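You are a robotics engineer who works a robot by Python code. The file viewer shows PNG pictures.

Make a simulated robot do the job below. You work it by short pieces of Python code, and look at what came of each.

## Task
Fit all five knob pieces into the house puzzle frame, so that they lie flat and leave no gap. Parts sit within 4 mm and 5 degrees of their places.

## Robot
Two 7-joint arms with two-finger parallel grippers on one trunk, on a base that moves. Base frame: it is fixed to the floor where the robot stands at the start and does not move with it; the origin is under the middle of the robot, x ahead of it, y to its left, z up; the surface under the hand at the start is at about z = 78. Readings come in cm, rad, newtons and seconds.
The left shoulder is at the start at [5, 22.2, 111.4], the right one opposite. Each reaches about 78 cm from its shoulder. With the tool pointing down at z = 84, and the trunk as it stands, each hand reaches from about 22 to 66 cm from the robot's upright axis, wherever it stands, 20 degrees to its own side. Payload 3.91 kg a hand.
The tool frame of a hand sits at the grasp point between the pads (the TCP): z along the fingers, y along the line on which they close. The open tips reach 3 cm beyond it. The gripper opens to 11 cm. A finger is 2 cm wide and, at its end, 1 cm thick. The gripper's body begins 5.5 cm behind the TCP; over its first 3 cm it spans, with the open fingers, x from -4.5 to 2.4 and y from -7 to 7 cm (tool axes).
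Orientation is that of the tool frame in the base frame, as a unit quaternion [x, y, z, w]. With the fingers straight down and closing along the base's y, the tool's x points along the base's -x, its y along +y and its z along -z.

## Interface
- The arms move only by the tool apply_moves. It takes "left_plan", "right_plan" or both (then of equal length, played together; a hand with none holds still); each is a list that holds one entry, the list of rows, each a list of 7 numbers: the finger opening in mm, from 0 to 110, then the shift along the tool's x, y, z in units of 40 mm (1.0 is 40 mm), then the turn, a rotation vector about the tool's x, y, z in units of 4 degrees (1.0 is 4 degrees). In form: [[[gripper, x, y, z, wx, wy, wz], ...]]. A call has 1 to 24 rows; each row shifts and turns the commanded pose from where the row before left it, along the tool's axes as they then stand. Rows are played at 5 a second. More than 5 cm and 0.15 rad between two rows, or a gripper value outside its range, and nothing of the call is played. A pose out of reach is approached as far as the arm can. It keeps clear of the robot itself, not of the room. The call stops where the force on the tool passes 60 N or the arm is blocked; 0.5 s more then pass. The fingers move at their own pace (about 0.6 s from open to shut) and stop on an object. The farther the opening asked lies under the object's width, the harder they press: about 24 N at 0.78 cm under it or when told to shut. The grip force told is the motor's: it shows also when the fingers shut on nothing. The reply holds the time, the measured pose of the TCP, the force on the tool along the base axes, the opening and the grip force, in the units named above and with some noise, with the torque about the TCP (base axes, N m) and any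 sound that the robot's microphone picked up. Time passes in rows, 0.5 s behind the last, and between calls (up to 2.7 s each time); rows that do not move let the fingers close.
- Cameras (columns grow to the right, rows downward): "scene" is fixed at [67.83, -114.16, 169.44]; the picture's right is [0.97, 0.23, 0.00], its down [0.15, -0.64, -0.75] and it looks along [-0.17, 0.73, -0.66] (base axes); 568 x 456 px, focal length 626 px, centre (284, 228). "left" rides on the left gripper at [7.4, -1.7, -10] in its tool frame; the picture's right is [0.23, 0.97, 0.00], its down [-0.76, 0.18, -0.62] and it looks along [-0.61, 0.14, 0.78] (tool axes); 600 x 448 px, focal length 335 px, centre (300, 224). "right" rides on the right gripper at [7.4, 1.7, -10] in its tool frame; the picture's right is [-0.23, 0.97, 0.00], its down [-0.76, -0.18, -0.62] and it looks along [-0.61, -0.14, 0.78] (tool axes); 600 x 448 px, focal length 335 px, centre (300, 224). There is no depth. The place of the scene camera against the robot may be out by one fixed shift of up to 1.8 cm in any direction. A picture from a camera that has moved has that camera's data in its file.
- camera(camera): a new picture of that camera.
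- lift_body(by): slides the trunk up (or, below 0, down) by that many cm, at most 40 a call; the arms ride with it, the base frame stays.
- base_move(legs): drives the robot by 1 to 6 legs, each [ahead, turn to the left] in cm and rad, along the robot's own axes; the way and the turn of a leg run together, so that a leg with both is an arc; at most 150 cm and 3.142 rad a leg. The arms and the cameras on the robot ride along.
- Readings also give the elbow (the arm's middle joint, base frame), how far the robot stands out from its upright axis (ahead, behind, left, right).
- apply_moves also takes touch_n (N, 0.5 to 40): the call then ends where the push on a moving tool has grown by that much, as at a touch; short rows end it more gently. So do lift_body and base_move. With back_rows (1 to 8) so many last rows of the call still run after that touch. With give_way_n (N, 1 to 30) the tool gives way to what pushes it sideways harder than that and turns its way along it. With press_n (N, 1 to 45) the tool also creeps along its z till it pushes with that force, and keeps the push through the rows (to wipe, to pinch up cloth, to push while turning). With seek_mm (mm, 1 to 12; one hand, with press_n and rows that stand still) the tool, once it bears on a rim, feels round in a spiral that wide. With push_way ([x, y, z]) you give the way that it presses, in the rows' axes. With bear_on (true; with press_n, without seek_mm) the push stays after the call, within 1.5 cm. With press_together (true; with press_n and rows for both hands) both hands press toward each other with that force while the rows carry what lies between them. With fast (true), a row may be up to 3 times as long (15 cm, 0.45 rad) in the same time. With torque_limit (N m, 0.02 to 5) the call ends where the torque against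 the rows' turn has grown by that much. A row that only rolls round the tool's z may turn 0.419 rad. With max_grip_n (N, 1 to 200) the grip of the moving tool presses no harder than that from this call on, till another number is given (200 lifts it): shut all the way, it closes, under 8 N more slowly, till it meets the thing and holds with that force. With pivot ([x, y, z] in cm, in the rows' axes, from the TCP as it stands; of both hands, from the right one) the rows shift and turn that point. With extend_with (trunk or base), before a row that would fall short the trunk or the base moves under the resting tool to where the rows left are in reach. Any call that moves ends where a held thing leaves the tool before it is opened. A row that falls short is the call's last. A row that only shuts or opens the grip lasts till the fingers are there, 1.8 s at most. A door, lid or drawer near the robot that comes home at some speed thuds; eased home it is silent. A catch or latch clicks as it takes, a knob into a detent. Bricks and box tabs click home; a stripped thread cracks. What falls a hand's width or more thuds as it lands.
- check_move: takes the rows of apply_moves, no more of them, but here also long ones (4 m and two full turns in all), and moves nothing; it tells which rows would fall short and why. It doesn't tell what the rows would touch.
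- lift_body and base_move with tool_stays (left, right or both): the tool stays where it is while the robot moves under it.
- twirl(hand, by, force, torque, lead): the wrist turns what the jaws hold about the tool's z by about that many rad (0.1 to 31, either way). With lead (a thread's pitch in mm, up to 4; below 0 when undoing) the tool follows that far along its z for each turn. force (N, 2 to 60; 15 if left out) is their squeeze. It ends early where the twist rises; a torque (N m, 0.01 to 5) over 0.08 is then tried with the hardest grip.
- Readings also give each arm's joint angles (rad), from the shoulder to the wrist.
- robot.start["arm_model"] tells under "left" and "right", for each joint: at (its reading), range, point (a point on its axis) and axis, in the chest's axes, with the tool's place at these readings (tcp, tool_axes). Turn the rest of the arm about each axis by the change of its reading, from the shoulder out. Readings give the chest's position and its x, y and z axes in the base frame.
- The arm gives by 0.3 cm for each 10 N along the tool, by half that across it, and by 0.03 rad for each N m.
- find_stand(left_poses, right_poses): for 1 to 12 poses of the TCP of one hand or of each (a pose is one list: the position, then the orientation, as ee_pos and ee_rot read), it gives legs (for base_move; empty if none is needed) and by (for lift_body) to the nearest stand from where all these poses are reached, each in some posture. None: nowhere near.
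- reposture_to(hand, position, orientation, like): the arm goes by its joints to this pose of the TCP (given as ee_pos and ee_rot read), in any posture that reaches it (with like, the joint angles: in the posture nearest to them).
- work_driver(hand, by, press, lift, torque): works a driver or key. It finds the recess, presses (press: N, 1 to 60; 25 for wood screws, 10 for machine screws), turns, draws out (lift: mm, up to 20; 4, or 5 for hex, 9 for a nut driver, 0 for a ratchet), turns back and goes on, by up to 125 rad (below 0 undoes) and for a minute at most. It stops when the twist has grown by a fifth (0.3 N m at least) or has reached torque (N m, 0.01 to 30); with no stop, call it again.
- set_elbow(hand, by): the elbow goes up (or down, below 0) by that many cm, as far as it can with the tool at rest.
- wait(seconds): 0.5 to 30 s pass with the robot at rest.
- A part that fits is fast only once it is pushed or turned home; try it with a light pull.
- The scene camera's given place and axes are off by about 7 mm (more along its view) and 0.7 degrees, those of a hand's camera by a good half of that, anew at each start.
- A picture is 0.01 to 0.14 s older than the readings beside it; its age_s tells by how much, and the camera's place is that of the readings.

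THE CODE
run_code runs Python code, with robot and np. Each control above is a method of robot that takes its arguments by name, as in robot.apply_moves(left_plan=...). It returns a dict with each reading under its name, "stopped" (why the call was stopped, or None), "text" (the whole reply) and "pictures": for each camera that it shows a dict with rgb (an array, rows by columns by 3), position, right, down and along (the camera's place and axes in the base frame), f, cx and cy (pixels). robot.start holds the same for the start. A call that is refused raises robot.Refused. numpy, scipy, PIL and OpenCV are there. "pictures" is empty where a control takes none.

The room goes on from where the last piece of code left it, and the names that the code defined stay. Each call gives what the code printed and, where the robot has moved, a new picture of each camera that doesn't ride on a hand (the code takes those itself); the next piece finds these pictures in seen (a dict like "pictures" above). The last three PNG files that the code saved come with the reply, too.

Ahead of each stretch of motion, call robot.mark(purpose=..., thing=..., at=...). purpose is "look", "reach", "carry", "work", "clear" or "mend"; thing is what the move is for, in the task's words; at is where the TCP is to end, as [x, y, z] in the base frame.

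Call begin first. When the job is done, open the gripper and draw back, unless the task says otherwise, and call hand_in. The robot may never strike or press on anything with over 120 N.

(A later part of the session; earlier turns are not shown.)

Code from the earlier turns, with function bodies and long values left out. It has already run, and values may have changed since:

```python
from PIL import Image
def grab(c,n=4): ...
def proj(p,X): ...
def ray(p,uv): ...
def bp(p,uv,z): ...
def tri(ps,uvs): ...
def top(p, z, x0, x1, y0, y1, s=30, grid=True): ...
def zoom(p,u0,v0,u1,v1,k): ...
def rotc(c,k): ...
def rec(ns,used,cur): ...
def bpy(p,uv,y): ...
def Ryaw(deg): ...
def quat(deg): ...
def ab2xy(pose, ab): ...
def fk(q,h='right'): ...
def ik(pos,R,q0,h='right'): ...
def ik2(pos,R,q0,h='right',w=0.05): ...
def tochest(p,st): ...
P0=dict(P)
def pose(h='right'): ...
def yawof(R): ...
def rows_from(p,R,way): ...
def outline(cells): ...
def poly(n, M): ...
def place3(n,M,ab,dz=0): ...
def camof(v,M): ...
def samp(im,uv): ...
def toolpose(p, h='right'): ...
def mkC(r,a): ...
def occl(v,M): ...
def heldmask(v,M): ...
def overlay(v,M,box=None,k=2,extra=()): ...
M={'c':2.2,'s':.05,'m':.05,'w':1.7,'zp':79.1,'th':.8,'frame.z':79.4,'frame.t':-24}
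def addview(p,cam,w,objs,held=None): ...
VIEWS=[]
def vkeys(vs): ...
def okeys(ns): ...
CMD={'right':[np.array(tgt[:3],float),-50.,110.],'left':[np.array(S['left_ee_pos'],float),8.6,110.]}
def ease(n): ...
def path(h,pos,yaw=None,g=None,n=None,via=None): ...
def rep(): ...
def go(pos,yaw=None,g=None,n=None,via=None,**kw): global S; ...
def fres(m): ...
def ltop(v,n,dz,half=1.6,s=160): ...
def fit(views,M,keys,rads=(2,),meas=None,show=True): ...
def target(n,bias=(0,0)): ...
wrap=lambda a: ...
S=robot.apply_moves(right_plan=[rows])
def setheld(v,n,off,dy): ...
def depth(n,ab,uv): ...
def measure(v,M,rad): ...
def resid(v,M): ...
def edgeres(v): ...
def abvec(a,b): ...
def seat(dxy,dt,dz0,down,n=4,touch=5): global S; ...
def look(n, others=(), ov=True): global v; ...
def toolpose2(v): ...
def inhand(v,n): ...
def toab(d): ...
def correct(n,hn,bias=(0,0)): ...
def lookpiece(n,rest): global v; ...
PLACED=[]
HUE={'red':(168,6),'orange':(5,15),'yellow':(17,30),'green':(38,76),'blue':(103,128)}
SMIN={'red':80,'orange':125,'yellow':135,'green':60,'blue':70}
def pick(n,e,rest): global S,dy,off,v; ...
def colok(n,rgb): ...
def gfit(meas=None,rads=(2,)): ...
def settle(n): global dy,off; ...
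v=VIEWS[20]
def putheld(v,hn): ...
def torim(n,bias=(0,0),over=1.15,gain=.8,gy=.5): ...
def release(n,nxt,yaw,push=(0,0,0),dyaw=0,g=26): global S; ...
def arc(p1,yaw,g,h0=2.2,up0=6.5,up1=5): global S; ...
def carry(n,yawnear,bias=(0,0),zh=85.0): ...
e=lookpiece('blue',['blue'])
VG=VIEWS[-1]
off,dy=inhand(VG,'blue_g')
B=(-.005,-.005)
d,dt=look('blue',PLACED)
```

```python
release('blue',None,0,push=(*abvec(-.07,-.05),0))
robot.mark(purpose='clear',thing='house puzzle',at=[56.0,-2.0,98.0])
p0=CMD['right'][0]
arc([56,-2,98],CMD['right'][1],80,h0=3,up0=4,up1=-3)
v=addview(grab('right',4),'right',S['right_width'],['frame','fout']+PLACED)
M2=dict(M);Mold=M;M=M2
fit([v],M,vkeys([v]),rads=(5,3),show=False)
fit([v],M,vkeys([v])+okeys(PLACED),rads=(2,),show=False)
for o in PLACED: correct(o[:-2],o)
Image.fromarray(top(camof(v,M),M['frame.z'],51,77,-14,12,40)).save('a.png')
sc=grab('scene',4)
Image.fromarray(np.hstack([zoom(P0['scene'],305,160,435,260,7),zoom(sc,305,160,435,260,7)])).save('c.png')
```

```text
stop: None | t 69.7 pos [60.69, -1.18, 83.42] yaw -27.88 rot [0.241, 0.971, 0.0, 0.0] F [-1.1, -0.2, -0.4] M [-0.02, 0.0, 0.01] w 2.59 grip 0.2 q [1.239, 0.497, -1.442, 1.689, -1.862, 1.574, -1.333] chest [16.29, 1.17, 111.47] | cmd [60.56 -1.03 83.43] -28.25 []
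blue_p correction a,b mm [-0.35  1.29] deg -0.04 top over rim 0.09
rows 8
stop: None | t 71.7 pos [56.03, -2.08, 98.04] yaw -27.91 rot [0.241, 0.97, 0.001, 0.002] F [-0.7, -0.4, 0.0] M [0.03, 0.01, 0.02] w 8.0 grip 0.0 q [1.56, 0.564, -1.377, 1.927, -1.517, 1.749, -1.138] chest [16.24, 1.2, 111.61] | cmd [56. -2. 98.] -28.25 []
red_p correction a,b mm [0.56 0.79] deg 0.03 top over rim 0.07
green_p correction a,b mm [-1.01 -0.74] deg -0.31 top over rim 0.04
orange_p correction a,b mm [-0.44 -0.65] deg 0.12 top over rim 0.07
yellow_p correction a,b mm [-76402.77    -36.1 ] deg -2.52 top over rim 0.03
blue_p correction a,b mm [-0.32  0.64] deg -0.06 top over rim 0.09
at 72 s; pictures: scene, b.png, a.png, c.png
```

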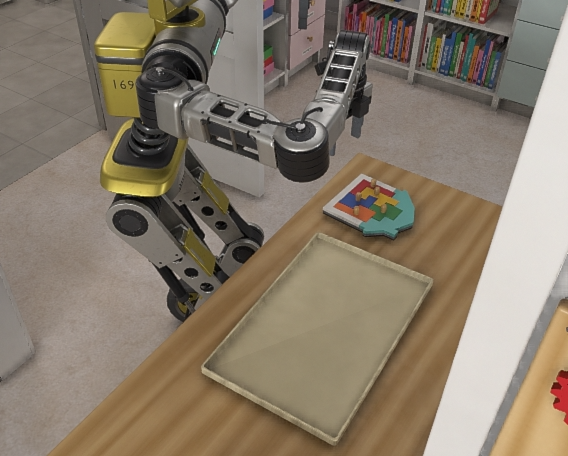

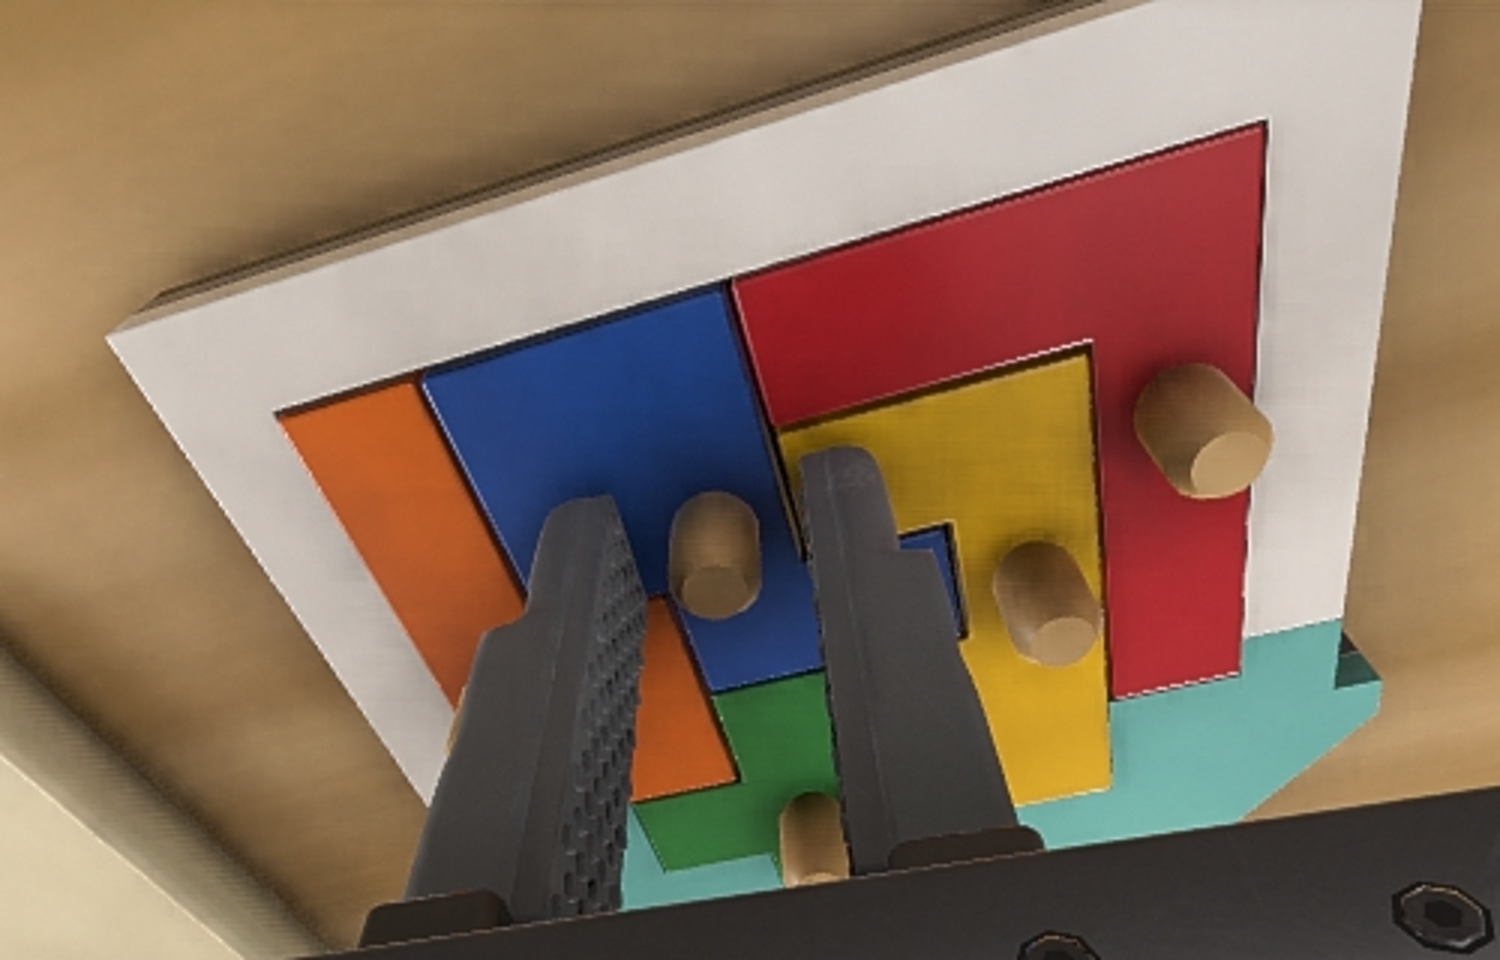

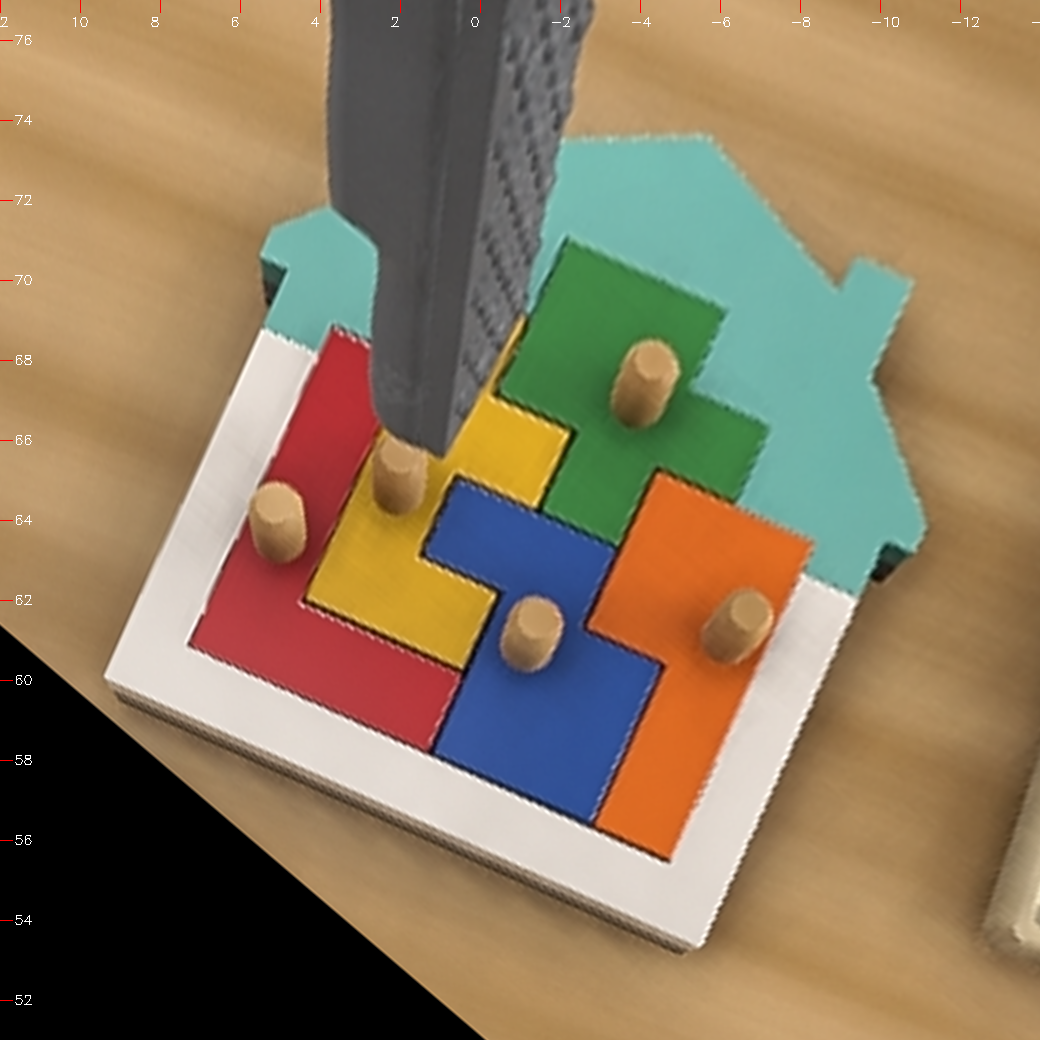

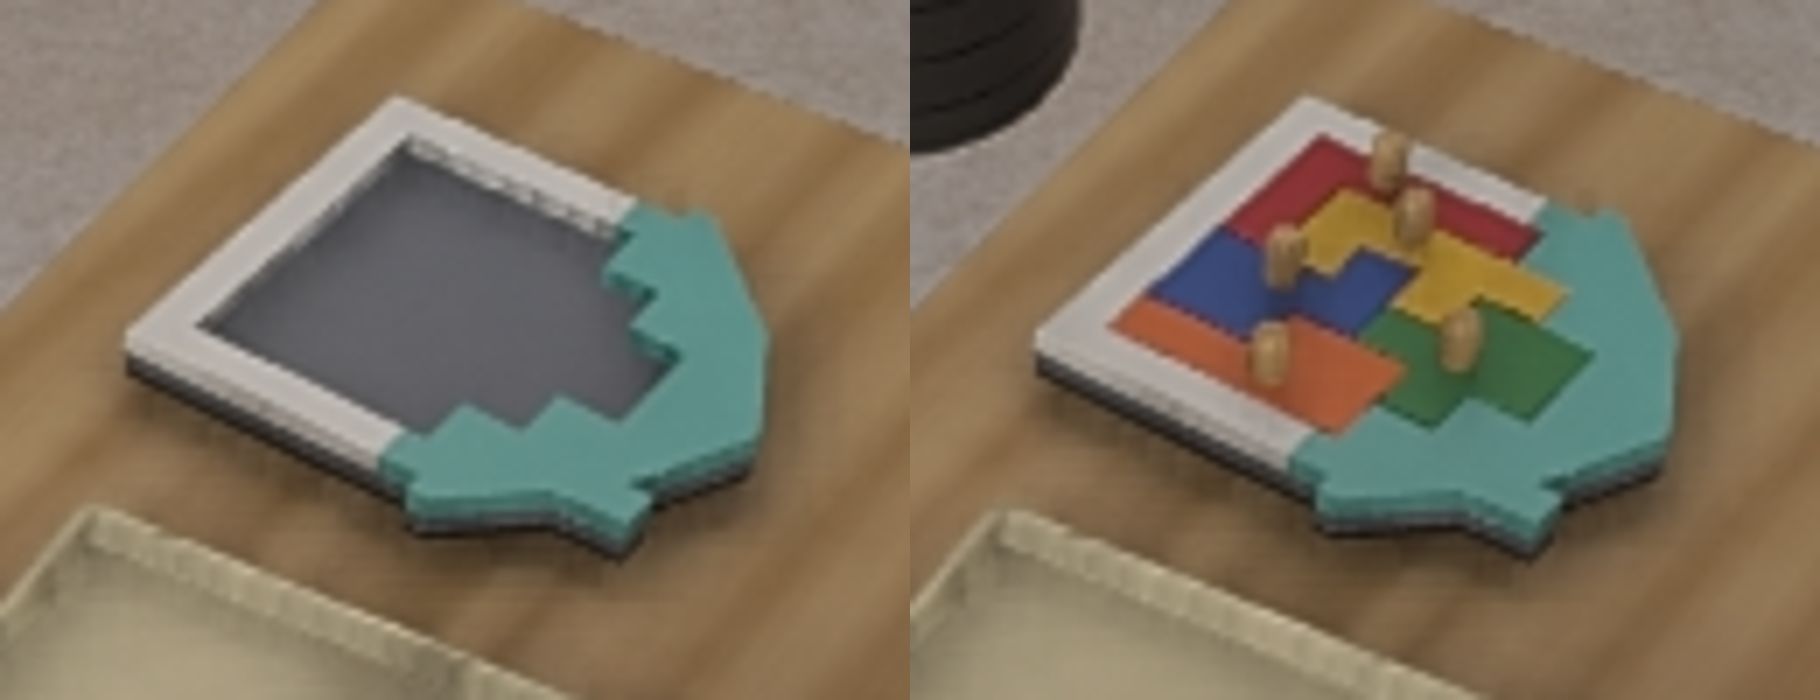

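Request:
hand_in()

```text
Handed in.
```

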